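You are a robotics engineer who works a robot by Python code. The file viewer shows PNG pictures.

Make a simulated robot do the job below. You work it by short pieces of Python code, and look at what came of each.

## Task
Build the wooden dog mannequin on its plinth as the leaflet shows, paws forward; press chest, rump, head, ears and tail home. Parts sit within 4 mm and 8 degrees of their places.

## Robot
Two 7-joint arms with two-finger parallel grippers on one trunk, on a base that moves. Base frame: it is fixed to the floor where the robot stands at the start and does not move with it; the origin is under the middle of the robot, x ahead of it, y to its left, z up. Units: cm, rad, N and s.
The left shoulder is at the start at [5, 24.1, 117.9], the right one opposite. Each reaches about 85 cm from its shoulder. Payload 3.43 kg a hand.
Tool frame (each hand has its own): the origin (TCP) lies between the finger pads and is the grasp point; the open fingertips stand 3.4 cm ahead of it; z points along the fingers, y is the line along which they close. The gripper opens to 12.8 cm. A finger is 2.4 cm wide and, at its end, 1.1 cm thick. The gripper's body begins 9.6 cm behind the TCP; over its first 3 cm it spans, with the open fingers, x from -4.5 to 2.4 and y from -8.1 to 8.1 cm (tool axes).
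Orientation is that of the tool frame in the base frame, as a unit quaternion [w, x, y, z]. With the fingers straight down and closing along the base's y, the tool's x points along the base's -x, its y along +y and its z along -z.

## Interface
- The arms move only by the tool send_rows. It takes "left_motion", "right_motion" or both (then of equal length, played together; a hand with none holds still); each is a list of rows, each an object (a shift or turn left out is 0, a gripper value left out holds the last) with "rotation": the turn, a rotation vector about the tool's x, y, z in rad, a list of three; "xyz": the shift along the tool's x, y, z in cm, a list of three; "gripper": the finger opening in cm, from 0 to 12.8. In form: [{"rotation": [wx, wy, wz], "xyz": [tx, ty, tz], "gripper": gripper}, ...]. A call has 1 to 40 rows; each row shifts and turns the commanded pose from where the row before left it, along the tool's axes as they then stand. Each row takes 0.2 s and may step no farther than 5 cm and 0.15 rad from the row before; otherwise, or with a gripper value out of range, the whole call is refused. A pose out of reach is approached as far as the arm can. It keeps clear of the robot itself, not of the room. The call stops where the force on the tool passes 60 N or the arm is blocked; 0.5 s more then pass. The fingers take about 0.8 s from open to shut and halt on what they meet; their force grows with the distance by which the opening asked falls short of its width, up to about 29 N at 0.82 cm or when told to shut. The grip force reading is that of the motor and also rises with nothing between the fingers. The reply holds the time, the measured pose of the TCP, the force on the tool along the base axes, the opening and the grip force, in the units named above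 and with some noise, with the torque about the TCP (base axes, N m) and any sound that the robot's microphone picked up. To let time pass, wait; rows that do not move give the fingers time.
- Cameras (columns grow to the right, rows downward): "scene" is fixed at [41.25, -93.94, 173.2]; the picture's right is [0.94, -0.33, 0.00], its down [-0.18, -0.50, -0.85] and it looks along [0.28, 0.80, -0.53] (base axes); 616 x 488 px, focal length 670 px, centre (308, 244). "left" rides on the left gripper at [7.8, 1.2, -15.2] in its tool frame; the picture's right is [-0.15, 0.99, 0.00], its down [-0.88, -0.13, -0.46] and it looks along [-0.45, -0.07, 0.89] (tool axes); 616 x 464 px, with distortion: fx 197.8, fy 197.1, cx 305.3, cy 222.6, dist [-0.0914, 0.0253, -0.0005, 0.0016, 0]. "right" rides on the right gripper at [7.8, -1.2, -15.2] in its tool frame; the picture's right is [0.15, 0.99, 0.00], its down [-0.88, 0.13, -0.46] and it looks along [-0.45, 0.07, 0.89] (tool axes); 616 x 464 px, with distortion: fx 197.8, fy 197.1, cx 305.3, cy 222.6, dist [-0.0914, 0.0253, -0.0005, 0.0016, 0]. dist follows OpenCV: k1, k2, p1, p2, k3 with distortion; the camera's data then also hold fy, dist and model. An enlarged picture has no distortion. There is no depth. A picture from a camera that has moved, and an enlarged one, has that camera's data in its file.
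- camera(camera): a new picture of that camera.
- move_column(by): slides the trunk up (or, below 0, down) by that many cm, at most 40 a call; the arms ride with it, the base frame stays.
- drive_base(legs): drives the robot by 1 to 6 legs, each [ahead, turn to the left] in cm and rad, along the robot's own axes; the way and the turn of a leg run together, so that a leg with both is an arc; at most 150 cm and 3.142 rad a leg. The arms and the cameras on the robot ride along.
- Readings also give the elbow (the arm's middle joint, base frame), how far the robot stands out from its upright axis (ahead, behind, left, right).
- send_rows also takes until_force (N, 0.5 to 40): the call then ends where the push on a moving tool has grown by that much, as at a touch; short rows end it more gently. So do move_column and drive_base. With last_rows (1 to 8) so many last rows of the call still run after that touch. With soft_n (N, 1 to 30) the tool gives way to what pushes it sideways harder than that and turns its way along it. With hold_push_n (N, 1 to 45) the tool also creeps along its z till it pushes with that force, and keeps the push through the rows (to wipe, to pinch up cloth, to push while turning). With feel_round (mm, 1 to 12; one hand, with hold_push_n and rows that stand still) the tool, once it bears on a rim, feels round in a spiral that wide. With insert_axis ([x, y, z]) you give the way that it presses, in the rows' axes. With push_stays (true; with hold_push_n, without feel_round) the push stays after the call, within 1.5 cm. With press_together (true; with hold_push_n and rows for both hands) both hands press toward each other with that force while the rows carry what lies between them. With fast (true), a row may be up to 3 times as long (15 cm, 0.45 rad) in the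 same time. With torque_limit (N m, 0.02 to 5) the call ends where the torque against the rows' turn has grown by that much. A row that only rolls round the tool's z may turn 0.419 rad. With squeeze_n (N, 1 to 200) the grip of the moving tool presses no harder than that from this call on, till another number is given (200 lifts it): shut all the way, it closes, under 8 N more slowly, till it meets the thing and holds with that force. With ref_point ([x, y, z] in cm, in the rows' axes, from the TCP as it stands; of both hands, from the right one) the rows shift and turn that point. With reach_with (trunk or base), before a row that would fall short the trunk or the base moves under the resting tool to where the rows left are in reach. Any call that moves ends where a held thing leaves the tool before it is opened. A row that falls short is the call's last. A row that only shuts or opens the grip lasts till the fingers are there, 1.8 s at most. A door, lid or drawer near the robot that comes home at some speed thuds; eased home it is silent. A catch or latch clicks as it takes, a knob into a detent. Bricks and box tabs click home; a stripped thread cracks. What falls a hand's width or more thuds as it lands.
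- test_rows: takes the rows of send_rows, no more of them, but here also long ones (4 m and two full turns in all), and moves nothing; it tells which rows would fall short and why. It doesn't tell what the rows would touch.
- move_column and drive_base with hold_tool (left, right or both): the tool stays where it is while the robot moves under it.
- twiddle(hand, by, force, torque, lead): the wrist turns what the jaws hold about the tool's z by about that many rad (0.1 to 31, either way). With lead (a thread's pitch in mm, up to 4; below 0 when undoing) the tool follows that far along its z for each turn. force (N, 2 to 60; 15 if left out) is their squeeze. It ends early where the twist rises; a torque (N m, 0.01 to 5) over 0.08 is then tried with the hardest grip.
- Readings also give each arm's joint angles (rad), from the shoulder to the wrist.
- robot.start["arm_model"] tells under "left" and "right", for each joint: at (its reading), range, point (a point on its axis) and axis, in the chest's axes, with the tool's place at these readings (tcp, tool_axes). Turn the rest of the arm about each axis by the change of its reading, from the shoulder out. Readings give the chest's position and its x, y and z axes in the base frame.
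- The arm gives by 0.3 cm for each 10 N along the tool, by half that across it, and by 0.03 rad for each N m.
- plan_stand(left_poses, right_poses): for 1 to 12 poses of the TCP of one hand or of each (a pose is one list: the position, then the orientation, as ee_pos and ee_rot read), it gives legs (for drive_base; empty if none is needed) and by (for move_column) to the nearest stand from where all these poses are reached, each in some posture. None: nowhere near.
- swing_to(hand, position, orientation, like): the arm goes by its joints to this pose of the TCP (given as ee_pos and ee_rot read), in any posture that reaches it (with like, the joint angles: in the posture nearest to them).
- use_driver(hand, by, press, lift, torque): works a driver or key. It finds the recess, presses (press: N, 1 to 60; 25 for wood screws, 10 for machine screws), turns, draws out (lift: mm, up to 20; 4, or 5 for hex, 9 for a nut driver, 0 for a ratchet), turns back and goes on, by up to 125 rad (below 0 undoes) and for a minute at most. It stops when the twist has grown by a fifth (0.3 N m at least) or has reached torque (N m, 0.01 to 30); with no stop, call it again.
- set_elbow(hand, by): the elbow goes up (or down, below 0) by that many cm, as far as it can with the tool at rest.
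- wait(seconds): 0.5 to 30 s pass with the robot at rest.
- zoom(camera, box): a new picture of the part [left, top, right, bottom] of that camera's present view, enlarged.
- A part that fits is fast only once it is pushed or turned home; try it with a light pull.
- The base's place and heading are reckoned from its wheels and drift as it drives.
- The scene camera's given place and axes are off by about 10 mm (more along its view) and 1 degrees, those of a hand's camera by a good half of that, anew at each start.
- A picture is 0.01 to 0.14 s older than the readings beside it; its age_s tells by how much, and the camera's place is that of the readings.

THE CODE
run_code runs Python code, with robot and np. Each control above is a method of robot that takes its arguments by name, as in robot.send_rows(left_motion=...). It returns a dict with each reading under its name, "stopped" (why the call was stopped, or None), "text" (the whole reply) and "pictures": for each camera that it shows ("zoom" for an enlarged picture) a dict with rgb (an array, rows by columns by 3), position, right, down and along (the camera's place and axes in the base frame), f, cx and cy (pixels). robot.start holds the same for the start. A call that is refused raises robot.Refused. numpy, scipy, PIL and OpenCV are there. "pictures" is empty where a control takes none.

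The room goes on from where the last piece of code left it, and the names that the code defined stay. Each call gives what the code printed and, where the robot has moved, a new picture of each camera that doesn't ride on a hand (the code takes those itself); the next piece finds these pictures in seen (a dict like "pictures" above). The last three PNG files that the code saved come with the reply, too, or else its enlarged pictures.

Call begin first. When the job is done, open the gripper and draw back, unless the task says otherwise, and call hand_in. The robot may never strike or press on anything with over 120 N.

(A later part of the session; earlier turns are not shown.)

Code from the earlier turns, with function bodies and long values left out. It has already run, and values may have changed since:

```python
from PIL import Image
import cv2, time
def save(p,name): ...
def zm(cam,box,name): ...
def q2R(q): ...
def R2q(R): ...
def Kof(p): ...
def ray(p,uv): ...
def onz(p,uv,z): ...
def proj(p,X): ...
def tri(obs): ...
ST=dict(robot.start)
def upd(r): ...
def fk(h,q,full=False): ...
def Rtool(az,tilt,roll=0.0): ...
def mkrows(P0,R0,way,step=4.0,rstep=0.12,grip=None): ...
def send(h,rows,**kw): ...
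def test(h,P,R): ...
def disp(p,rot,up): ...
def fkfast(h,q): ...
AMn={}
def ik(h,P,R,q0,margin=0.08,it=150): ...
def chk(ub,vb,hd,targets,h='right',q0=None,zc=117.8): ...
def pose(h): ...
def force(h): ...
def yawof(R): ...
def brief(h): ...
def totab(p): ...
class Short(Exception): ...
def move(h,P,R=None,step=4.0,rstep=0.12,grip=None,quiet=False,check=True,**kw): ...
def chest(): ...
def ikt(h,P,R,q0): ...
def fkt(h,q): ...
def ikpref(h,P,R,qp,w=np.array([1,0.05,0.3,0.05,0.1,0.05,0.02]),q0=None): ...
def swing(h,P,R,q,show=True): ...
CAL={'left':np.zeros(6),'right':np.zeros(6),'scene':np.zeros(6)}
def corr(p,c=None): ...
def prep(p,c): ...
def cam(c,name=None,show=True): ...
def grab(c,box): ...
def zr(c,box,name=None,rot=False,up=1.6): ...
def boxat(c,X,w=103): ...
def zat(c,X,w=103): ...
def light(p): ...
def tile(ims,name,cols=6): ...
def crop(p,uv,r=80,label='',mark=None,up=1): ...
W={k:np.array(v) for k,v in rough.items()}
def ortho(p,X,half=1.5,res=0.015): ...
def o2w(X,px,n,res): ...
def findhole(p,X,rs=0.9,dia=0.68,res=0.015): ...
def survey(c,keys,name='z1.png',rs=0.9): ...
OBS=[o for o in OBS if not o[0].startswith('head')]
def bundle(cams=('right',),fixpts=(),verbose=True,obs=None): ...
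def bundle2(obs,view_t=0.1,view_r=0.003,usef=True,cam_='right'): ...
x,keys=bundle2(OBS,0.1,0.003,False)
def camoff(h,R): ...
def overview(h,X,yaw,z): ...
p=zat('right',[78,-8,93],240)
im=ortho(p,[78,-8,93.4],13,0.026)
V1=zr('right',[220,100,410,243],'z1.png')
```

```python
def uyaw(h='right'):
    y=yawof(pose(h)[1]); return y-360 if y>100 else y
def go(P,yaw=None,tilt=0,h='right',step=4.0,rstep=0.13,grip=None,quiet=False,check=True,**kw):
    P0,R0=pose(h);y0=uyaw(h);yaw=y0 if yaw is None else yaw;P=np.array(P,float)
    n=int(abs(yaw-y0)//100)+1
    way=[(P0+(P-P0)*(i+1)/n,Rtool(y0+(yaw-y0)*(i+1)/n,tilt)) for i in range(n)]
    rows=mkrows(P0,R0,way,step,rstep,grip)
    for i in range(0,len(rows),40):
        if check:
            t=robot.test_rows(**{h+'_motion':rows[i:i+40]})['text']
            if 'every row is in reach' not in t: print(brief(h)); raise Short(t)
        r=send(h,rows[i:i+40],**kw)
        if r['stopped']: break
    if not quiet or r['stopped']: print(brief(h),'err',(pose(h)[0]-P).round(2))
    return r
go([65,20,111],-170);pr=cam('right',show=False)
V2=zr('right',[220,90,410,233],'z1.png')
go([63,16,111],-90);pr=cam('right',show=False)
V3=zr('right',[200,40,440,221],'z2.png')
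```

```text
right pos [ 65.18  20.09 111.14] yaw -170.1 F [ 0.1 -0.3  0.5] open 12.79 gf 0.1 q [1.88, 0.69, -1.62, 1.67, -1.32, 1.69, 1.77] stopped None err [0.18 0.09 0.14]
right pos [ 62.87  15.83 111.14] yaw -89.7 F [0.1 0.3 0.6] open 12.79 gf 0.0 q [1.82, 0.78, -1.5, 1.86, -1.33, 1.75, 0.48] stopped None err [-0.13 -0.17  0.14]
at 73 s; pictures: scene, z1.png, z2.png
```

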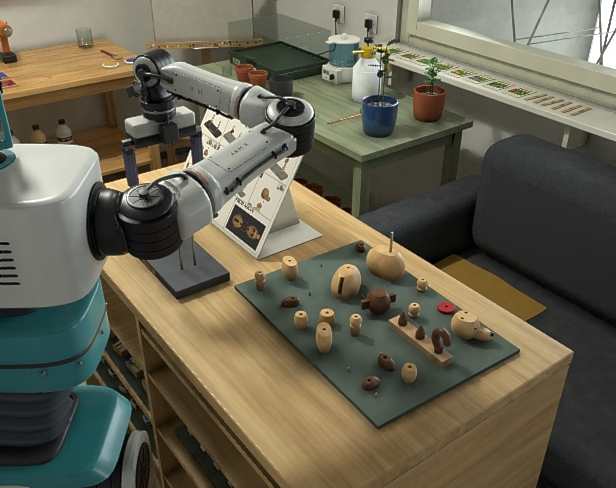

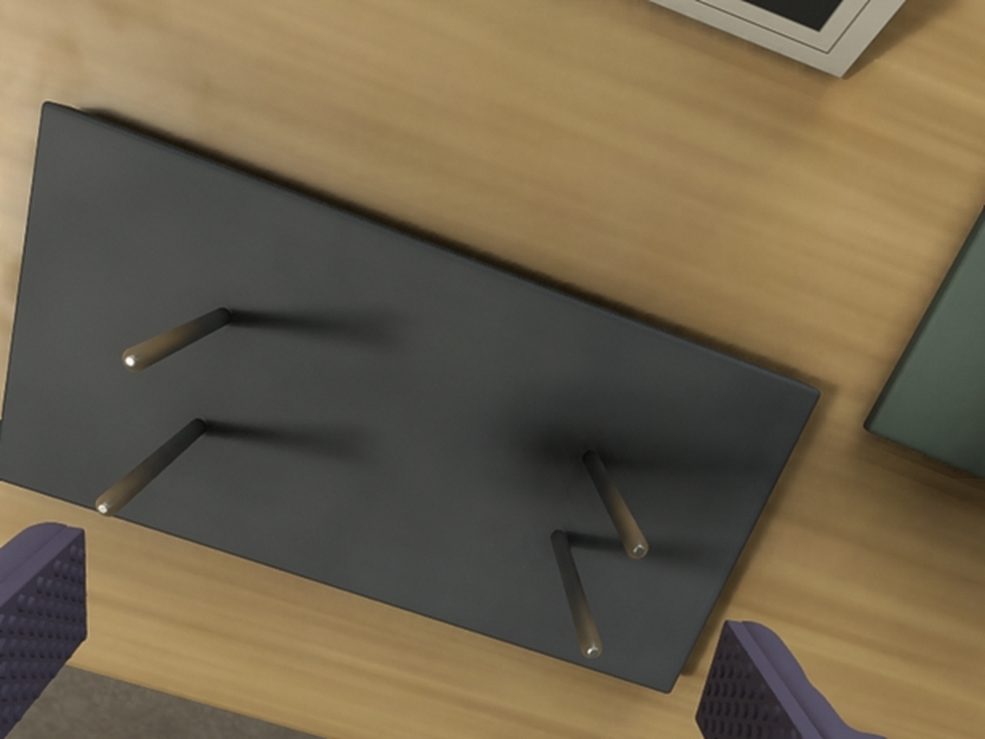

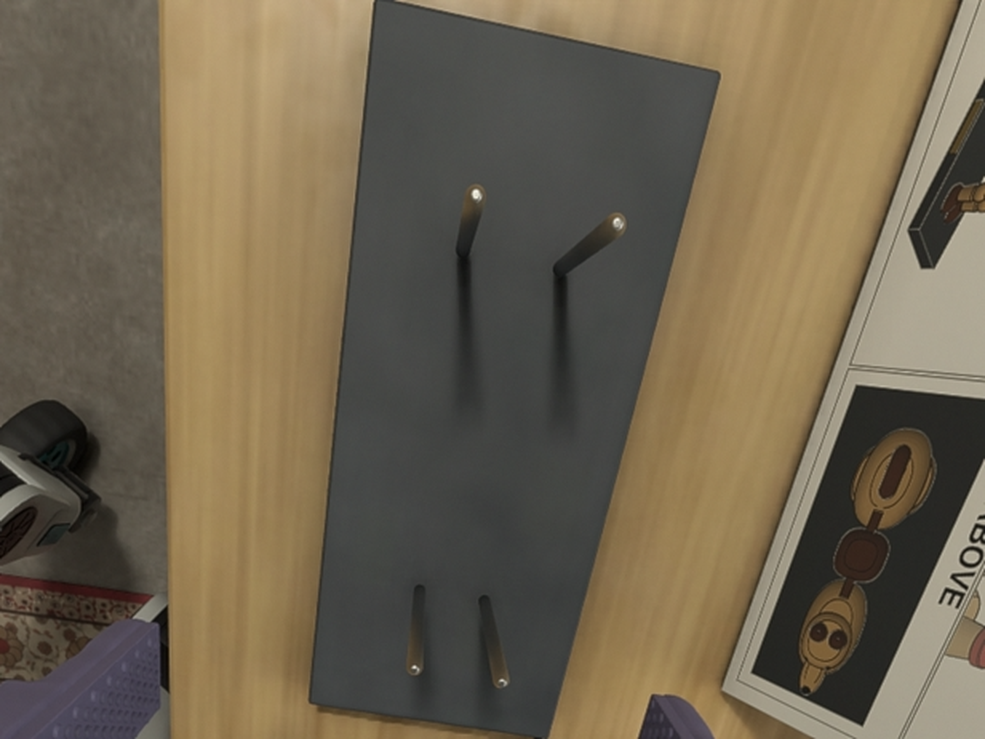

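```python
D=dict(tFN=[(199,343),(593,651),(415,668)],tFF=[(193,466),(640,550),(502,682)],tRN=[(748,415),(103,508),(477,194)],tRF=[(703,560),(130,360),(618,223)],
 bFN=[(270,285),(558,537),(420,591)],bFF=[(263,378),(590,457),(485,601)],bRN=[(665,341),(201,425),(463,251)],bRF=[(637,450),(224,316),(561,270)],
 cFN=[(70,96),(668,691),(311,703)],cFF=[(71,477),(817,395),(550,737)],cRN=[(894,243),None,(377,1)],cRF=[None,(45,103),(719,73)])
for k,v in D.items():
    X,e=tri([(V,u) for V,u in zip((V1,V2,V3),v) if u is not None]);W[k]=X;print(k,X,e)
def ang(a,b): d=W[a]-W[b];return np.degrees(np.arctan2(d[1],d[0])).round(2),np.linalg.norm(d[:2]).round(2)
print(ang('tFN','tRN'),ang('tFF','tRF'),ang('tFF','tFN'),ang('tRF','tRN'),ang('cFN','cRN'),ang('cFF','cRF'))
```

```text
tFN [ 63.296  14.176 100.924] [0.057 0.072 0.126]
tFF [ 66.494  14.124 100.933] [0.072 0.064 0.13 ]
tRN [ 63.016  28.204 100.884] [0.121 0.074 0.172]
tRF [ 67.041  28.133 100.966] [0.098 0.086 0.176]
bFN [63.248 14.143 90.279] [0.129 0.089 0.196]
bFF [66.482 14.12  90.238] [0.113 0.095 0.19 ]
bRN [63.021 28.165 90.103] [0.181 0.079 0.208]
bRF [67.03  28.111 90.271] [0.153 0.072 0.194]
cFN [58.454  7.352 90.175] [0.123 0.109 0.211]
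cFF [71.172  7.363 90.561] [0.034 0.083 0.088]
cRN [58.729 34.465 91.758] [0.121 0.121]
cRF [71.519 35.085 89.705] [0.1 0.1]
(np.float64(-88.86), np.float64(14.03)) (np.float64(-92.24), np.float64(14.02)) (np.float64(-0.93), np.float64(3.2)) (np.float64(-1.01), np.float64(4.03)) (np.float64(-90.58), np.float64(27.11)) (np.float64(-90.72), np.float64(27.72))
at 73 s; pictures: none, as the robot has not moved
```

```python
OB2=[]
for k,v in D.items():
    if k[0]=='c': continue
    for j,(V,u) in enumerate(zip((V1,V2,V3),v)): OB2.append((k,light(V),np.array(u,float),100+j))
x,keys=bundle2(OBS+OB2,0.1,0.003,False)
print({k:x[8+3*i:11+3*i].round(2).tolist() for i,k in enumerate(keys) if k[0] in 'tb'})
x,keys=bundle2(OBS+OB2,0.1,0.0005,False)
```

```text
cal [ 0.828 -0.267  0.318] [ 0.132 -0.156 -0.108] f,k [-0.  0.] med 0.0036 max 0.031
[[ 32.3    -0.008   0.016  -0.049   0.042   0.109  -0.042]
 [ 34.9    -0.034   0.011   0.017   0.009   0.033  -0.02 ]
 [ 38.1    -0.015   0.014   0.101  -0.023   0.     -0.06 ]
 [ 41.6     0.01    0.017  -0.019  -0.022  -0.056  -0.049]
 [ 42.8     0.074   0.072  -0.067   0.015  -0.048  -0.03 ]
 [ 45.6    -0.052  -0.033  -0.074   0.065  -0.072   0.131]
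 [ 47.3     0.081  -0.028  -0.033   0.021   0.068   0.035]
 [ 49.     -0.055  -0.068   0.124   0.044   0.07    0.036]
 [100.     -0.029   0.008  -0.126  -0.199  -0.272   0.149]
 [101.     -0.081  -0.029   0.018  -0.072   0.214  -0.085]
 [102.      0.11    0.021   0.108   0.247   0.097  -0.032]]
{'bFF': [66.42, 14.28, 91.07], 'bFN': [63.26, 14.31, 91.12], 'bRF': [66.96, 27.97, 90.95], 'bRN': [63.03, 28.02, 90.8], 'tFF': [66.45, 14.26, 101.4], 'tFN': [63.31, 14.31, 101.4], 'tRF': [66.99, 28.03, 101.31], 'tRN': [63.02, 28.1, 101.24], 'thighA': [81.79, -0.74, 93.42], 'thighB': [73.56, -23.79, 93.43]}
cal [ 0.83  -0.242  0.353] [ 0.202 -0.203  0.037] f,k [ 0. -0.] med 0.005 max 0.038
[[ 32.3    -0.028   0.029  -0.053   0.022   0.038  -0.042]
 [ 34.9    -0.049  -0.002   0.011  -0.001   0.002   0.   ]
 [ 38.1    -0.02    0.      0.108  -0.006   0.007  -0.04 ]
 [ 41.6     0.049   0.029  -0.014  -0.031  -0.003  -0.039]
 [ 42.8     0.106   0.066  -0.058  -0.004  -0.028  -0.028]
 [ 45.6    -0.027  -0.006  -0.075  -0.001  -0.036   0.094]
 [ 47.3     0.075  -0.047  -0.035   0.027   0.013   0.032]
 [ 49.     -0.106  -0.068   0.117  -0.002   0.009   0.025]
 [100.      0.053  -0.046  -0.109  -0.09   -0.074   0.04 ]
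 [101.     -0.139  -0.059   0.039  -0.018   0.02   -0.001]
 [102.      0.086   0.105   0.07    0.108   0.055  -0.039]]
at 73 s; pictures: none, as the robot has not moved
```

```python
rng=np.random.default_rng(0)
def sols(h,P,R,n=40):
    m=AMn[h];out=[]
    for i in range(n):
        q,e,er,el=ikt(h,P,R,rng.uniform(m['lo'],m['hi']))
        if e<0.02 and er<0.002: out.append((min((q-m['lo']).min(),(m['hi']-q).min()),q))
    return out
q0=np.array(ST['left_joint angles'])
for P,R in [([49,35,96],Rtool(-35,85,180)),([49,35,100],Rtool(-35,42,0))]:
    S=sols('left',P,R)
    S.sort(key=lambda s:np.abs(s[1]-q0).sum())
    for mg,q in S[:8]: print(round(mg,2),q.round(2),fkt('left',q)[2][3].round(0))
    print()
```

```text
0.27 [ 0.44 -0.07  0.19  1.28 -1.78  1.73 -1.45] [16. 22. 96.]
0.31 [ 0.44 -0.03  0.14  1.28 -1.73  1.7  -1.44] [15. 22. 96.]
0.24 [ 0.45 -0.1   0.23  1.28 -1.82  1.77 -1.45] [17. 21. 96.]
0.45 [ 0.43  0.1  -0.05  1.28 -1.55  1.56 -1.43] [12. 24. 96.]
0.64 [ 0.46  0.29 -0.31  1.28 -1.29  1.37 -1.46] [ 8. 27. 97.]
0.69 [ 0.48  0.33 -0.38  1.28 -1.22  1.32 -1.47] [ 7. 28. 98.]
0.84 [ 0.57  0.48 -0.65  1.28 -0.97  1.17 -1.56] [  5.  32. 100.]
0.94 [ 0.68  0.57 -0.88  1.28 -0.74  1.06 -1.66] [  4.  34. 103.]

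0.6 [ 0.93  0.5  -0.8   1.6  -1.65  1.41  2.4 ] [  9.  37. 107.]
0.6 [ 0.96  0.52 -0.84  1.6  -1.62  1.38  2.41] [  8.  38. 108.]
0.59 [ 0.99  0.55 -0.91  1.6  -1.58  1.33  2.41] [  8.  38. 109.]
0.1 [ 0.68  0.04 -0.2   1.6   0.96 -1.91 -0.92] [ 18.  28. 100.]
0.62 [ 1.25  0.66 -1.3   1.6  -1.34  1.09  2.38] [  6.  41. 116.]
0.34 [ 0.77  0.29 -0.48  1.6   1.24 -1.67 -0.79] [ 12.  33. 103.]
0.36 [ 0.78  0.31 -0.5   1.6   1.26 -1.65 -0.78] [ 12.  33. 103.]
0.68 [ 1.44  0.68 -1.56  1.6  -1.16  0.94  2.32] [  6.  41. 120.]
at 73 s; pictures: none, as the robot has not moved
```

```python
qp=np.array([0.57,0.48,-0.65,1.28,-0.97,1.17,-1.56])
P1=[38,40,106];R1=Rtool(-20,85,180)
q,e,er=ikpref('left',P1,R1,qp,w=np.array([.3,.3,1,.05,.1,.1,.1]));print(q,e,er)
for s in np.linspace(0,1,9):
    p,r,pts=fkt('left',q0+(q-q0)*s);print(p.round(0),pts[3].round(0),pts[5].round(0))
```

```text
[ 0.461  1.042 -0.622  1.775 -0.602  0.823 -1.483] 0.00022079521891759963 0.0
[ 18.  38. 124.] [-10.  30. 141.] [ 18.  38. 148.]
[ 18.  39. 122.] [-13.  30. 137.] [ 13.  42. 145.]
[ 18.  41. 120.] [-16.  30. 133.] [  9.  45. 141.]
[ 19.  43. 117.] [-17.  30. 129.] [  5.  48. 136.]
[ 21.  44. 115.] [-18.  30. 125.] [  4.  50. 130.]
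[ 24.  44. 112.] [-17.  30. 120.] [  4.  51. 124.]
[ 28.  44. 110.] [-16.  31. 116.] [  7.  51. 118.]
[ 32.  42. 108.] [-13.  32. 112.] [ 11.  50. 112.]
[ 38.  40. 106.] [-10.  33. 109.] [ 16.  48. 108.]
at 73 s; pictures: none, as the robot has not moved
```

```python
pl=cam('left');print(pl['position'])
for uv in [(410,80),(450,135),(350,15)]: print(onz(pl,uv,0))
```

```text
[ 12.715  32.079 139.22 ]
[-50.892  57.461   0.   ]
[-54.796 103.33    0.   ]
[-42.986   9.121   0.   ]
at 73 s; pictures: left.png
```

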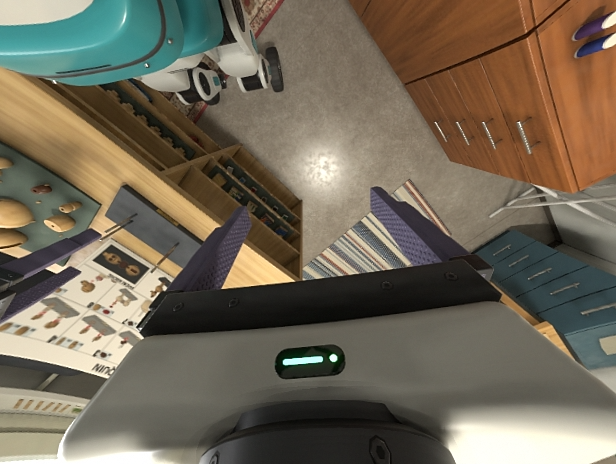

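```python
swing('left',P1,R1,q)
move('left',[48,35,97],Rtool(-35,88,180))
pl=cam('left');print(pl['position'],ST['left_elbow'],ST['chest position'])
L1=disp(zat('left',[65,21,100],200),False,1.6);save(L1,'z1.png')
```

```text
left pos [ 37.99  39.9  106.01] yaw 160.0 F [ 0.1  0.6 -0.4] open 12.8 gf 0.1 q [0.48, 1.04, -0.64, 1.78, -0.59, 0.82, -1.49] stopped None
left pos [47.96 35.1  96.9 ] yaw 144.9 F [-0.1  0.4  0.2] open 12.8 gf 0.1 q [0.65, 0.58, -0.85, 1.3, -0.71, 1.09, -1.67] stopped None err [-0.04  0.1  -0.1 ] rerr 0.25
[ 35.031  42.769 105.35 ] [-7.2, 32.94, 102.47] [23.94, -0.38, 122.75]
at 77 s; pictures: scene, left.png, z1.png
```

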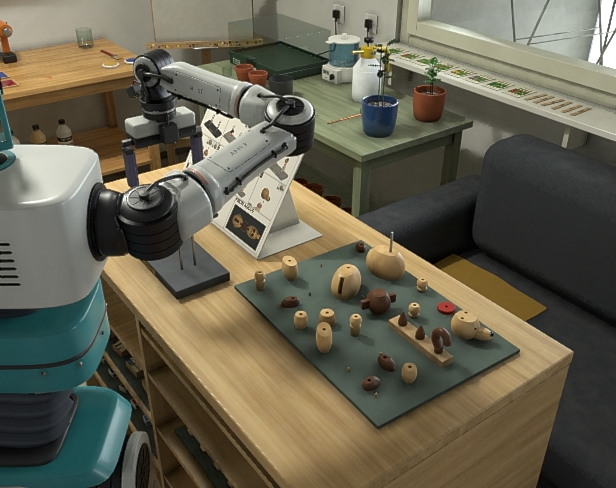

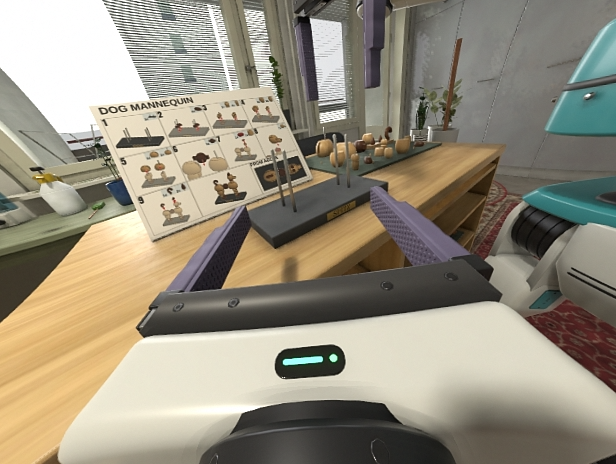

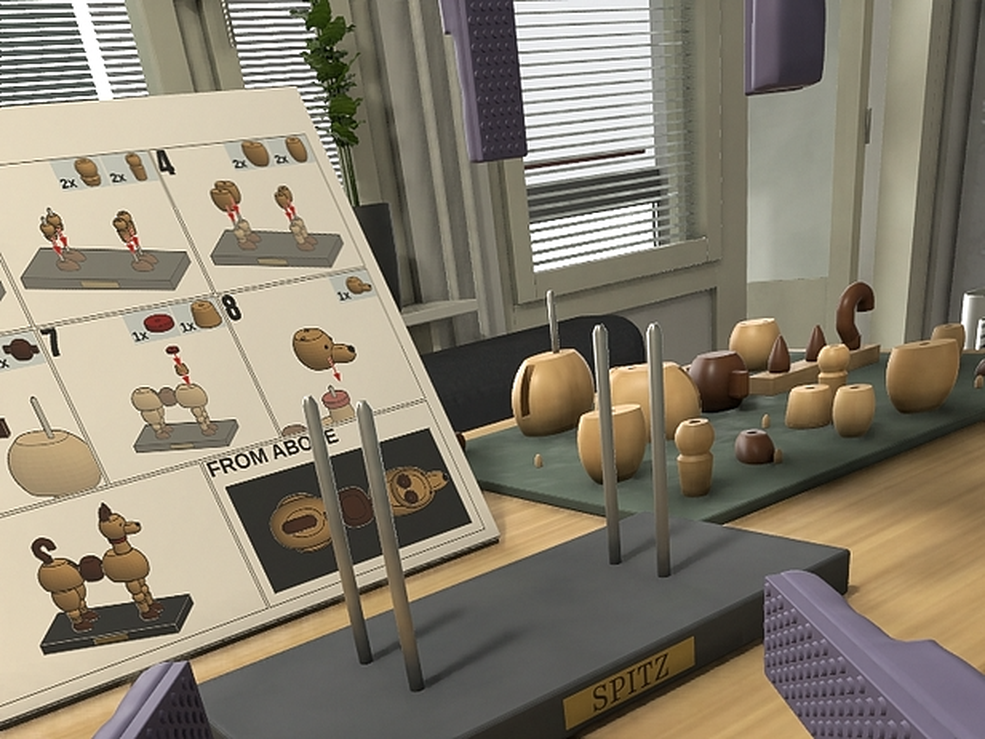

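```python
def samp(p,Xs):
    D=Xs-p['position'];zc=D@p['along'];x=(D@p['right'])/zc;y=(D@p['down'])/zc
    if 'dist' in p:
        k1,k2,p1,p2,_=p['dist'];r2=x*x+y*y;k=1+k1*r2+k2*r2*r2
        x,y=x*k+2*p1*x*y+p2*(r2+2*x*x),y*k+p1*(r2+2*y*y)+2*p2*x*y
    return cv2.remap(p['rgb'],(p['f']*x+p['cx']).astype(np.float32),(p.get('fy',p['f'])*y+p['cy']).astype(np.float32),cv2.INTER_CUBIC)
def ticks(im,n,m,res,step=1.0):
    for k in range(-30,31):
        x=int(round((m-1)/2+k*step/res));y=int(round((n-1)/2+k*step/res));L=16 if k==0 else 8
        if 0<=x<m: cv2.line(im,(x,0),(x,L),(0,255,0),1);cv2.line(im,(x,n-1),(x,n-1-L),(0,255,0),1)
        if 0<=y<n: cv2.line(im,(0,y),(L,y),(0,255,0),1);cv2.line(im,(m-1,y),(m-1-L,y),(0,255,0),1)
    return im
def level(p,X,hw=4,hh=4,res=0.01,tk=True):
    X=np.array(X,float);d=X-p['position'];d[2]=0;d/=np.linalg.norm(d);rt=np.array([d[1],-d[0],0])
    m=int(round(2*hw/res));n=int(round(2*hh/res));a=(np.arange(m)-(m-1)/2)*res;b=(np.arange(n)-(n-1)/2)*res
    im=samp(p,X+a[None,:,None]*rt-b[:,None,None]*np.array([0,0,1.]))
    return (ticks(im,n,m,res) if tk else im),rt
def side(X,hw=4,hh=4,res=0.01,name='side.png',c='left'):
    p0=cam(c,show=False);X=np.array(X,float)
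    d=X-p0['position'];d[2]=0;d/=np.linalg.norm(d);rt=np.array([d[1],-d[0],0])
    uv=proj(p0,[X+a*hw*rt+[0,0,b*hh] for a in(-1,1) for b in(-1,1)])
    lo,hi=uv.min(0)-2,uv.max(0)+2;w=max(hi[0]-lo[0],(hi[1]-lo[1])*616/464,80);cc=(lo+hi)/2;h=w*464/616
    box=[max(0,cc[0]-w/2),max(0,cc[1]-h/2),min(616,cc[0]+w/2),min(464,cc[1]+h/2)]
    p=grab(c,box);im,rt=level(p,X,hw,hh,res)
    if name: Image.fromarray(im).save(name)
    return p,im,rt
go([58,27,107],-35,grip=2.3)
upd(robot.wait(seconds=1));print(brief('right'))
P,_=pose('right')
side(P+[0,0,3],6,8,0.016,'z1.png')
side(W['tRN'],3,2,0.006,'z2.png')
pr=cam('right')
```

```text
right pos [ 57.94  26.98 106.92] yaw -34.7 F [ 0.6 -0.9 -0.7] open 2.31 gf 0.1 q [1.71, 0.4, -1.52, 1.51, -1.45, 1.69, -0.46] stopped None err [-0.06 -0.02 -0.08]
right pos [ 57.94  26.93 106.93] yaw -34.9 F [-0.5  0.1  0.5] open 2.31 gf 0.1 q [1.71, 0.4, -1.52, 1.52, -1.45, 1.69, -0.46] stopped None
at 80 s; pictures: scene, z1.png, z2.png, right.png
```

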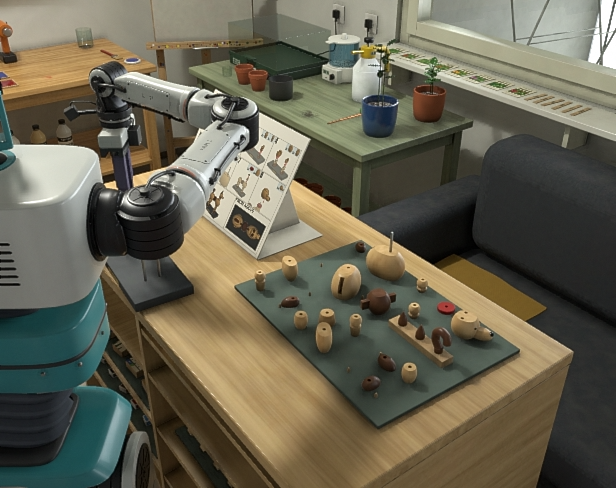

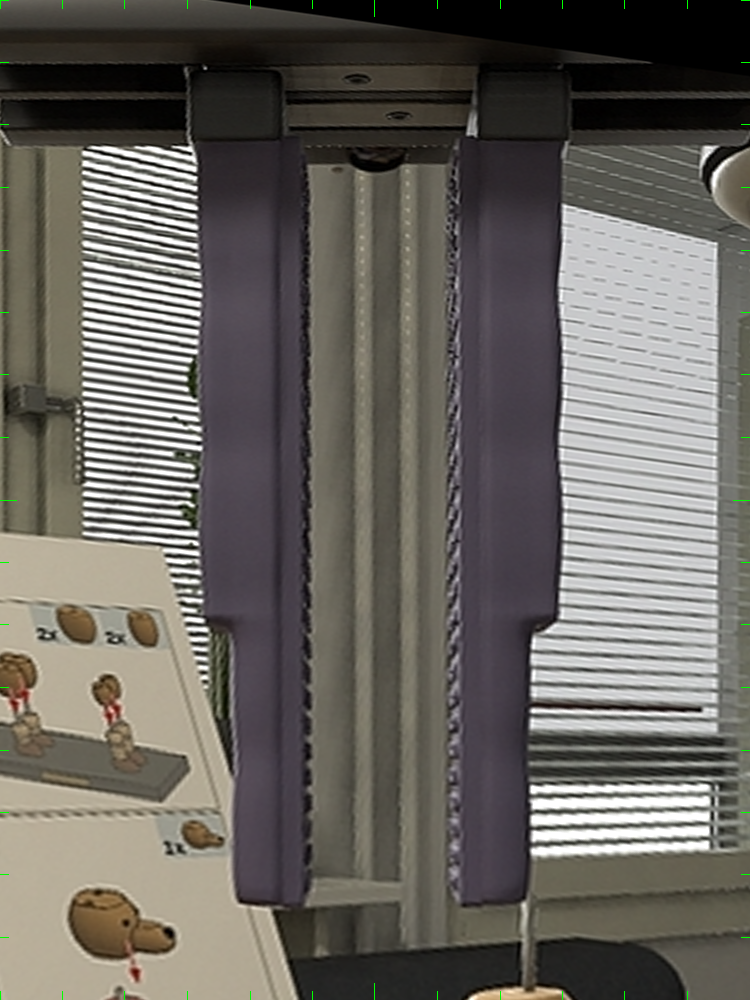

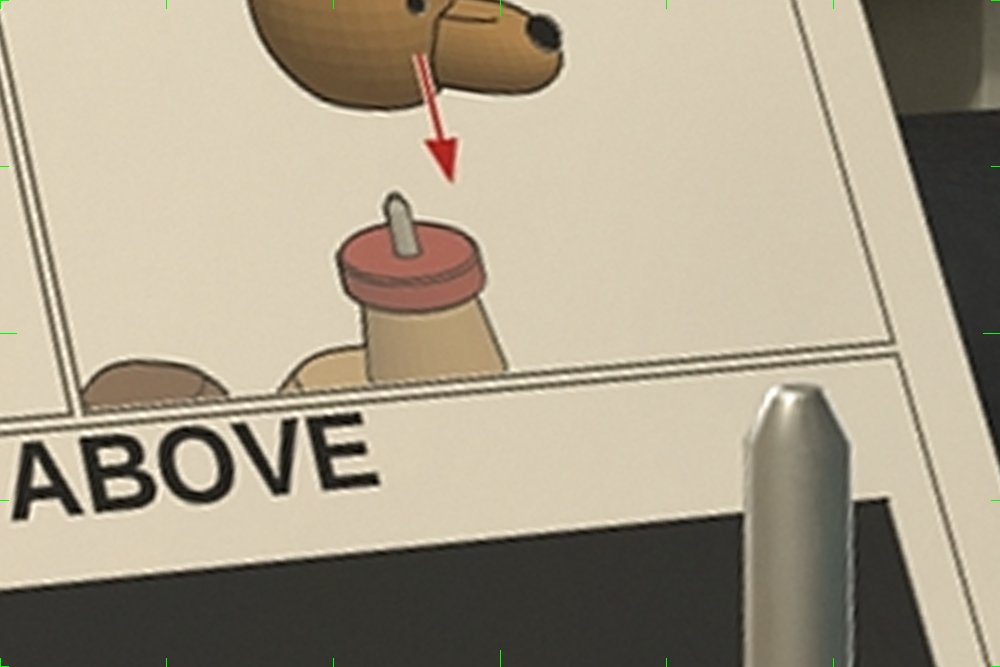

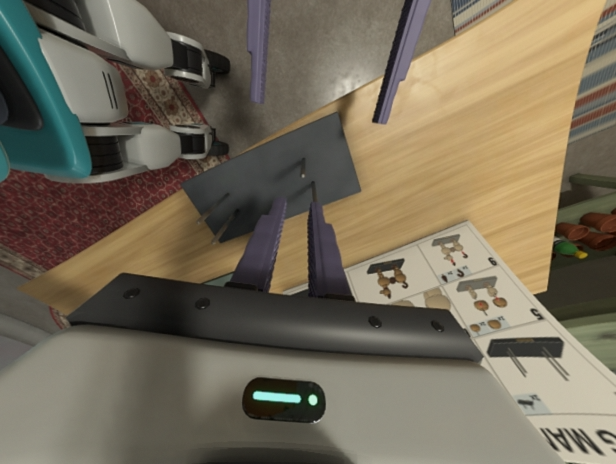

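```python
print({k:v for k,v in ST.items() if k not in('arm_model',)})
V4=zr('right',[170,90,380,248],'z1.png')
pl=cam('left')
Z=zr('scene',[90,200,260,335],'z2.png')
```

```text
{'stopped': None, 'text': 'time_s: 0.0\nleft_ee_pos: [36.19, 32.31, 114.93]\nleft_ee_rot: [0.0, 0.001, 1.0, 0.0]\nleft_force: [-1.1, 0.4, 0.0]\nleft_moment: [-0.03, 0.04, 0.01]\nleft_opening: 12.8\nleft_gripper_force: 0.1\nleft_joint angles: [-0.222, 2.201, 0.578, 1.923, -0.895, 1.604, -2.52]\nleft_elbow: [10.78, 48.69, 136.14]\nright_ee_pos: [36.88, -5.47, 117.8]\nright_ee_rot: [-0.001, 0.0, 1.0, 0.0]\nright_force: [0.4, 1.0, 0.3]\nright_moment: [0.0, 0.03, 0.02]\nright_opening: 12.79\nright_gripper_force: 0.0\nright_joint angles: [1.888, 0.318, -1.173, 1.676, -1.183, 2.011, -1.635]\nright_elbow: [33.25, -32.02, 127.67]\ntrunk travel left (down, up): [-35.0, 5.1]\nrobot x, y, heading: [0.36, 0.0, 0.001]\nstands out: [41.4, 28.0, 56.0, 38.6]\nchest position: [-0.0, -0.09, 117.8]\nchest axes: [[1.0, 0.0, 0.0], [0.0, 1.0, 0.0], [0.0, 0.0, 1.0]]', 'time_s': 80.3, 'left_ee_pos': [34.89, 48.09, 96.92], 'left_ee_rot': [0.105, 0.713, -0.106, 0.685], 'left_force': [0.2, 0.4, 0.3], 'left_moment': [0.0, 0.02, -0.02], 'left_opening': 12.8, 'left_gripper_force': 0.1, 'left_joint angles': [0.651, 0.586, -0.846, 1.304, -0.71, 1.086, -1.669], 'left_elbow': [-7.53, 33.49, 102.55], 'right_ee_pos': [46.94, 43.35, 106.93], 'right_ee_rot': [0.002, 0.149, 0.989, -0.002], 'right_force': [-0.5, -0.1, 0.5], 'right_moment': [-0.02, 0.02, -0.01], 'right_opening': 2.31, 'right_gripper_force': 0.1, 'right_joint angles': [1.707, 0.405, -1.517, 1.517, -1.45, 1.688, -0.461], 'right_elbow': [67.31, 21.59, 126.64], 'trunk travel left (down, up)': [-39.9, 0.2], 'robot x, y, heading': [23.93, -0.24, 1.263], 'stands out': [57.6,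 28.0, 47.4, 40.6], 'chest position': [23.95, -0.37, 122.75], 'chest axes': [[0.3046, 0.9525, 0.0], [-0.9525, 0.3046, 0.0], [0.0, 0.0, 1.0]], 'pictures': {'scene': {'position': array([ 41.25, -93.94, 173.2 ]), 'right': array([ 0.942, -0.335,  0.   ]), 'down': array([-0.177, -0.498, -0.849]), 'along': array([ 0.284,  0.8  , -0.528]), 'f': 670.4, 'cx': 308.0, 'cy': 244.0, 'age_s': 0.089, 'rgb': array([[[131, 122, 103],
        [131, 121, 101],
        [132, 121, 101],
        ...,
        [255, 255, 255],
        [119, 122, 118],
        [ 69,  73,  66]],

       [[132, 123, 103],
        [133, 124, 104],
        [133, 123, 103],
        ...,
        [226, 229, 225],
        [ 98, 103,  97],
        [ 71,  75,  68]],

       [[133, 124, 104],
        [134, 124, 105],
        [137, 126, 107],
        ...,
        [158, 161, 157],
        [ 82,  87,  81],
        [ 67,  71,  65]],

       ...,

       [[126, 120, 103],
        [129, 124, 107],
        [134, 128, 112],
        ...,
        [ 44,  44,  44],
        [ 43,  44,  44],
        [ 43,  45,  44]],

       [[126, 121, 105],
        [131, 126, 110],
        [135, 130, 113],
        ...,
        [ 44,  44,  44],
        [ 43,  44,  44],
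        [ 44,  44,  44]],

       [[125, 120, 104],
        [130, 125, 108],
        [131, 126, 109],
        ...,
        [ 45,  44,  45],
        [ 43,  43,  43],
        [ 41,  41,  41]]], shape=(488, 616, 3), dtype=uint8)}, 'right': {'position': array([ 29.16,  -6.48, 132.94]), 'right': array([-0.146,  0.989, -0.001]), 'down': array([0.881, 0.13 , 0.455]), 'along': array([ 0.451,  0.066, -0.89 ]), 'f': 197.8, 'cx': 305.3, 'cy': 222.6, 'fy': 197.1, 'dist': array([-0.091,  0.025, -0.001,  0.002,  0.   ]), 'model': 'radial', 'age_s': 0.03, 'rgb': array([[[ 60,  25,  24],
        [ 63,  29,  27],
        [ 67,  35,  32],
        ...,
        [116, 111,  96],
        [121, 115,  99],
        [126, 119, 101]],

       [[ 62,  27,  26],
        [ 64,  30,  28],
        [ 69,  37,  34],
        ...,
        [124, 120, 103],
        [129, 124, 106],
        [134, 128, 110]],

       [[ 61,  27,  25],
        [ 64,  30,  28],
        [ 68,  37,  34],
        ...,
        [133, 128, 110],
        [137, 132, 113],
        [138, 133, 114]],

       ...,

       [[ 95,  95,  85],
        [ 95,  96,  87],
        [ 95,  96,  87],
        ...,
        [130, 128, 111],
        [128, 126, 109],
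        [128, 126, 109]],

       [[ 94,  93,  85],
        [ 95,  95,  86],
        [ 96,  97,  88],
        ...,
        [130, 128, 111],
        [130, 127, 111],
        [129, 127, 110]],

       [[ 95,  95,  86],
        [ 94,  94,  85],
        [ 94,  95,  86],
        ...,
        [129, 128, 111],
        [130, 127, 111],
        [131, 127, 111]]], shape=(464, 616, 3), dtype=uint8)}, 'left': {'position': array([ 28.33,  33.67, 130.05]), 'right': array([0.146, 0.989, 0.001]), 'down': array([ 0.881, -0.13 ,  0.456]), 'along': array([ 0.451, -0.066, -0.89 ]), 'f': 197.8, 'cx': 305.3, 'cy': 222.6, 'fy': 197.1, 'dist': array([-0.091,  0.025, -0.001,  0.002,  0.   ]), 'model': 'radial', 'age_s': 0.021, 'rgb': array([[[ 56, 119, 124],
        [ 56, 120, 123],
        [ 55, 119, 122],
        ...,
        [190, 179, 156],
        [186, 176, 155],
        [176, 168, 148]],

       [[ 56, 121, 124],
        [ 57, 121, 124],
        [ 56, 120, 123],
        ...,
        [179, 170, 150],
        [177, 170, 151],
        [160, 155, 138]],

       [[ 55, 120, 123],
        [ 57, 122, 125],
        [ 57, 121, 124],
        ...,
        [166, 160, 143],
        [162, 159, 144],
        [139, 138, 126]],

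       ...,

       [[156, 155, 149],
        [156, 155, 150],
        [156, 154, 149],
        ...,
        [ 43,  49,  38],
        [ 37,  43,  32],
        [ 45,  51,  39]],

       [[158, 156, 151],
        [156, 154, 150],
        [157, 154, 150],
        ...,
        [ 46,  53,  42],
        [ 39,  46,  36],
        [ 39,  46,  36]],

       [[158, 155, 152],
        [156, 154, 150],
        [156, 153, 150],
        ...,
        [ 41,  48,  36],
        [ 40,  48,  37],
        [ 41,  49,  38]]], shape=(464, 616, 3), dtype=uint8)}}, "left joints allow a turn about the tool's z of": [1.396, -5.585], "right joints allow a turn about the tool's z of": [3.491, -2.443], 'left_mean force': [-0.23, 0.21, 0.37], 'right_mean force': [-0.21, -0.15, 0.06], 'right hand out of reach, approached as far as the arm can': 'row 4 (row 4: joint 1, 6 at its end (1 is at the shoulder); short by 3.5 cm and 0.017 rad)'}
at 80 s; pictures: z1.png, left.png, z2.png
```

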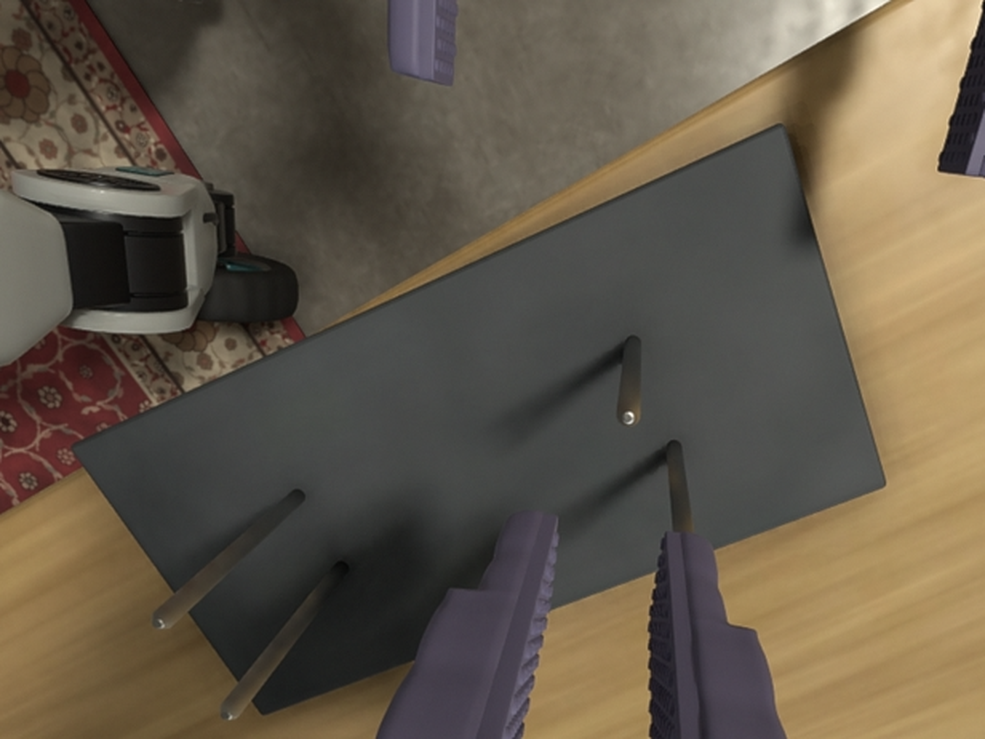

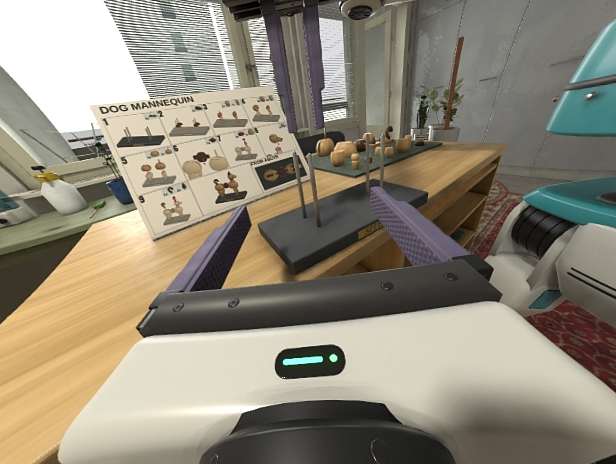

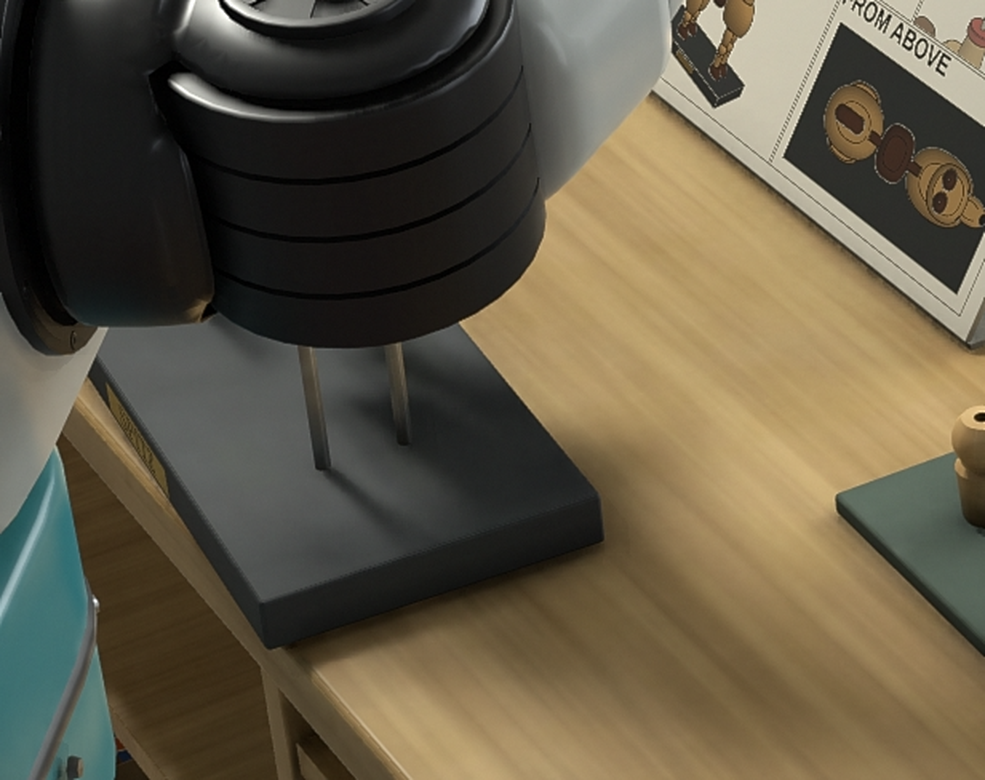

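```python
for k,u in dict(bFN=(298,496),bFF=(341,568),bRN=(632,342),bRF=(674,446),cFN=(74,447),cFF=(264,714),cRN=(782,124),cRF=(885,484)).items():
    X=onz(V4,u,90.3);print(k,X,X-W[k])
for k,u in dict(tFN=(160,624),tFF=(228,715),tRN=(628,418)).items(): print(k,onz(V4,u,100.95))
print('edge',onz(V4,(0,513),88.2),onz(V4,(890,3),88.2))
```

```text
bFN [54.86  14.629 90.3  ] [-8.388  0.486  0.021]
bFF [58.048 14.349 90.3  ] [-8.434  0.228  0.062]
bRN [55.473 28.563 90.3  ] [-7.548  0.398  0.197]
bRF [59.469 28.292 90.3  ] [-7.561  0.181  0.029]
cFN [49.61   8.306 90.3  ] [-8.844  0.954  0.125]
cFF [62.241  7.31  90.3  ] [-8.931 -0.054 -0.261]
cRN [51.671 35.765 90.3  ] [-7.058  1.3   -1.458]
cRF [64.312 34.79  90.3  ] [-7.207 -0.295  0.595]
tFN [ 54.917  14.703 100.95 ]
tFF [ 58.072  14.483 100.95 ]
tRN [ 55.563  28.583 100.95 ]
edge [50.246  2.061 88.2  ] [50.132 40.408 88.2  ]
at 80 s; pictures: none, as the robot has not moved
```

```python
STD=set(robot.start.keys())|{"left joints allow a turn about the tool's z of","right joints allow a turn about the tool's z of",'left_mean force','right_mean force','left_mean moment','right_mean moment'}
def upd(r):
    for k,v in r.items():
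        if k not in('pictures','text'): ST[k]=v
        if k not in STD: print('  >>',k,':',v)
    global LR;LR=r
    return r
move('left',[36,46,99],Rtool(-40,88,180))
go([47,22,107],-4,grip=9)
go([47,22,97],-4)
pr=cam('right')
side([52,22,94],10,8,0.02,'z1.png')
```

```text
left pos [36.11 46.02 98.9 ] yaw 139.9 F [0.3 1.2 0.1] open 12.8 gf 0.1 q [0.8, 0.68, -0.78, 0.87, -0.64, 1.63, -1.76] stopped None err [ 0.11  0.02 -0.1 ] rerr 0.19
right pos [ 47.1   21.98 107.03] yaw -3.8 F [0.8 0.3 0.5] open 8.99 gf 0.0 q [1.72, 0.34, -1.48, 1.83, -1.4, 1.66, -0.62] stopped None err [ 0.1  -0.02  0.03]
right pos [47.03 22.11 97.02] yaw -3.8 F [-0.2  0.2  0.1] open 8.99 gf 0.2 q [1.56, 0.33, -1.63, 1.85, -1.59, 1.52, -0.6] stopped None err [0.03 0.11 0.02]
at 85 s; pictures: scene, right.png, z1.png
```

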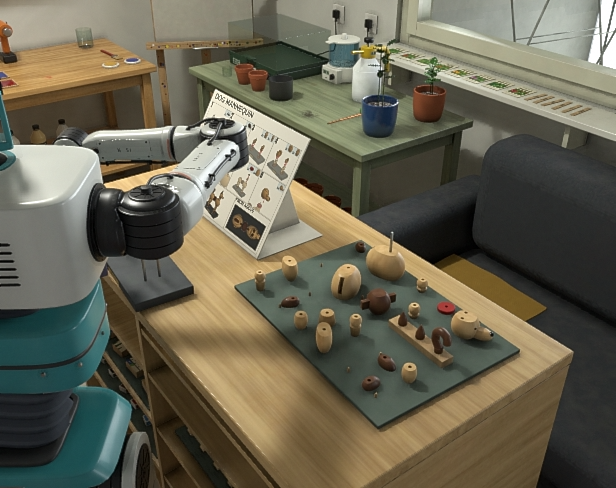

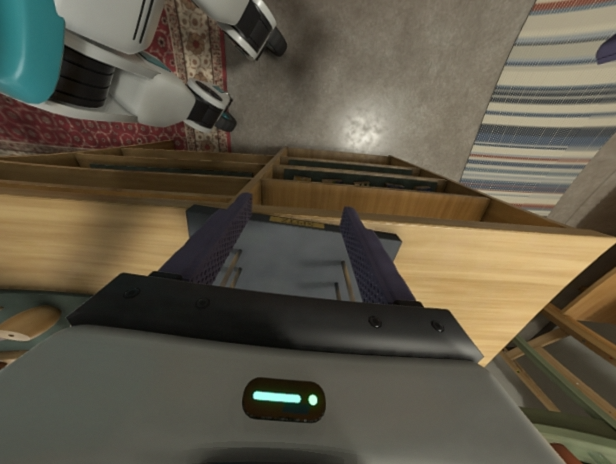

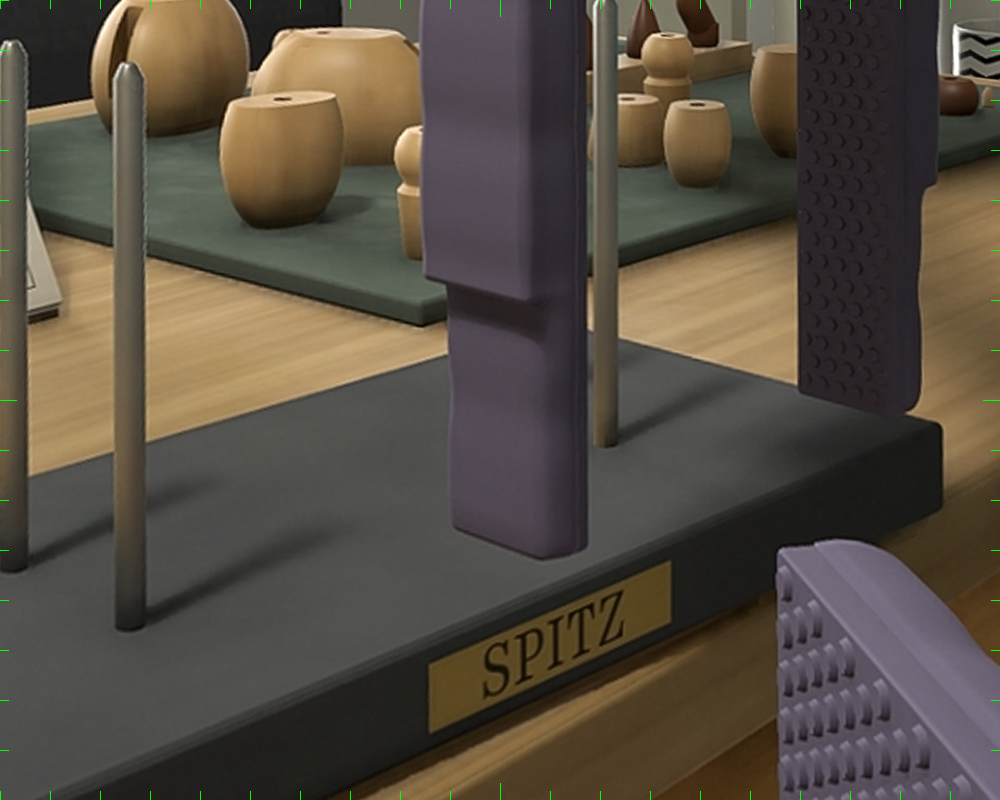

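```python
go([47.5,22,92.4],-4,step=2,until_force=6)
go([49.0,21.8,92.4],-4,step=0.5,until_force=8)
for u in (50.5,52,53.4):
    r=go([u,21.8,92.4],-4+(u-49)*0.7,step=0.4,until_force=20)
    if r['stopped']: break
go([51.5,21.8,92.6],step=1)
go([51,21.8,108])
side([58,22,94],14,9,0.028,'z1.png')
```

```text
right pos [47.47 21.99 92.45] yaw -4.2 F [ 0.5 -0.2  0.5] open 8.99 gf 0.0 q [1.48, 0.34, -1.69, 1.84, -1.7, 1.45, -0.6] stopped None err [-0.03 -0.01  0.05]
right pos [48.77 21.8  92.31] yaw -3.9 F [0.1 0.4 0.6] open 8.99 gf 0.2 q [1.48, 0.38, -1.69, 1.84, -1.69, 1.45, -0.64] stopped None err [-0.23 -0.   -0.09]
right pos [49.7  21.73 92.55] yaw -3.3 F [-12.9  -1.9  -3.1] open 9.0 gf 0.3 q [1.48, 0.42, -1.68, 1.83, -1.67, 1.43, -0.7] stopped None err [-0.8  -0.07  0.15]
right pos [51.97 21.79 92.79] yaw -2.1 F [-18.9  -2.1  11.4] open 8.99 gf 0.1 q [1.49, 0.45, -1.69, 1.82, -1.66, 1.44, -0.78] stopped None err [-0.03 -0.01  0.39]
  >> stopped in row 4 (right hand) : the force on the tool changed by as much as was asked; the commanded pose now lies on the row's line, as far along as the tool got
right pos [52.93 21.83 92.53] yaw -1.5 F [0.4 0.4 1.2] open 8.99 gf 0.1 q [1.49, 0.46, -1.69, 1.81, -1.67, 1.44, -0.8] stopped stopped in row 4 (right hand): the force on the tool changed by as much as was asked; the commanded pose now lies on the row's line, as far along as the tool got err [-0.47  0.03  0.13]
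right pos [51.35 21.88 92.6 ] yaw -1.5 F [-0.5  0.1  1.3] open 8.99 gf 0.1 q [1.49, 0.43, -1.69, 1.82, -1.68, 1.45, -0.77] stopped None err [-0.15  0.08 -0.  ]
right pos [ 51.11  21.51 108.05] yaw -1.4 F [ 0.  -0.2  0.2] open 8.99 gf 0.1 q [1.73, 0.44, -1.47, 1.83, -1.39, 1.69, -0.76] stopped None err [ 0.11 -0.29  0.05]
at 96 s; pictures: scene, z1.png
```

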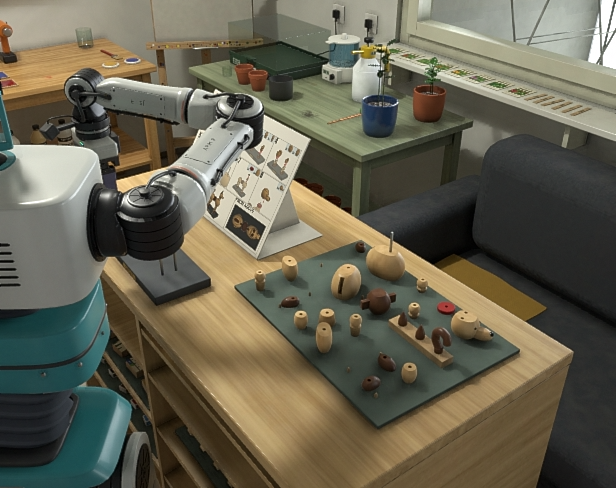

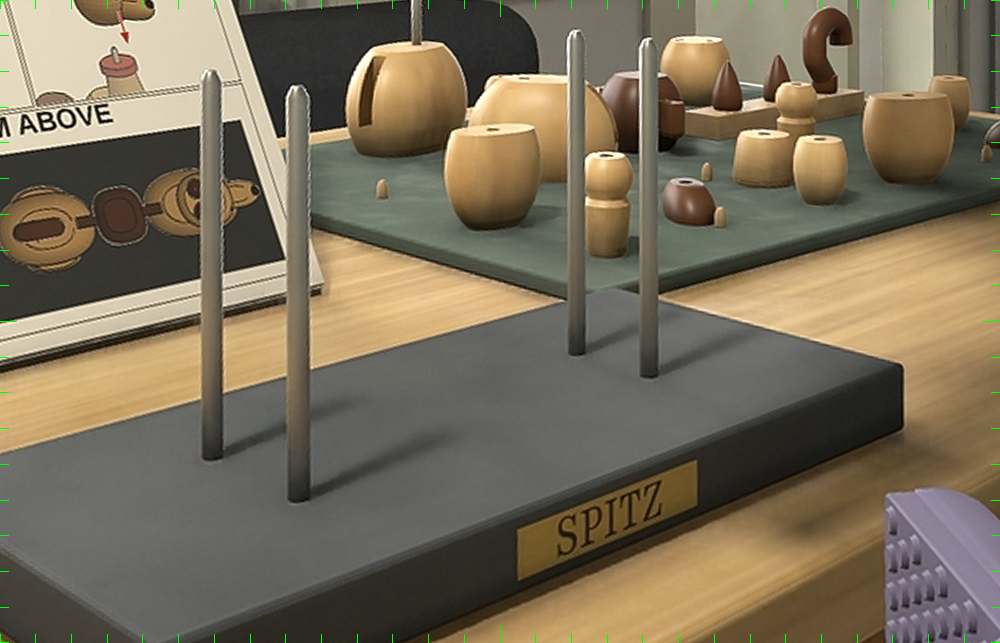

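```python
go([63,21.5,110],0,grip=12.8)
pr=cam('right',show=False);V5=zr('right',[210,95,410,246],'z1.png')
go([61,21.5,108],0,grip=1.0)
go([61,21.5,95.2],0)
r=go([61,21.5,92.5],0,step=0.25,until_force=2)
print('plinth top',pose('right')[0][2]-3.4)
go([61,21.5,108],0)
```

```text
right pos [ 63.04  21.56 109.89] yaw 0.1 F [-0.3  0.8 -0.3] open 12.79 gf 0.1 q [1.75, 0.62, -1.48, 1.66, -1.41, 1.76, -1.14] stopped None err [ 0.04  0.06 -0.11]
right pos [ 60.76  21.53 108.01] yaw -0.1 F [ 0.3 -0.2  0.2] open 0.93 gf 0.1 q [1.72, 0.6, -1.49, 1.71, -1.42, 1.72, -1.06] stopped None err [-0.24  0.03  0.01]
right pos [61.19 21.53 95.33] yaw -0.1 F [-0.9  0.5  0.6] open 0.93 gf 0.0 q [1.52, 0.62, -1.62, 1.74, -1.62, 1.5, -1.07] stopped None err [0.19 0.03 0.13]
  >> stopped in row 9 (right hand) : the force on the tool changed by as much as was asked; the commanded pose now lies on the row's line, as far along as the tool got
right pos [60.95 21.46 93.74] yaw -0.1 F [0.9 0.2 1.1] open 0.93 gf 0.0 q [1.49, 0.62, -1.64, 1.74, -1.65, 1.47, -1.06] stopped stopped in row 9 (right hand): the force on the tool changed by as much as was asked; the commanded pose now lies on the row's line, as far along as the tool got err [-0.05 -0.04  1.24]
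plinth top 90.33999999999997
right pos [ 61.13  21.58 108.13] yaw -0.1 F [-1.1 -0.1 -0.1] open 0.93 gf 0.1 q [1.72, 0.6, -1.48, 1.7, -1.42, 1.73, -1.07] stopped None err [0.13 0.08 0.13]
at 104 s; pictures: scene, z1.png
```

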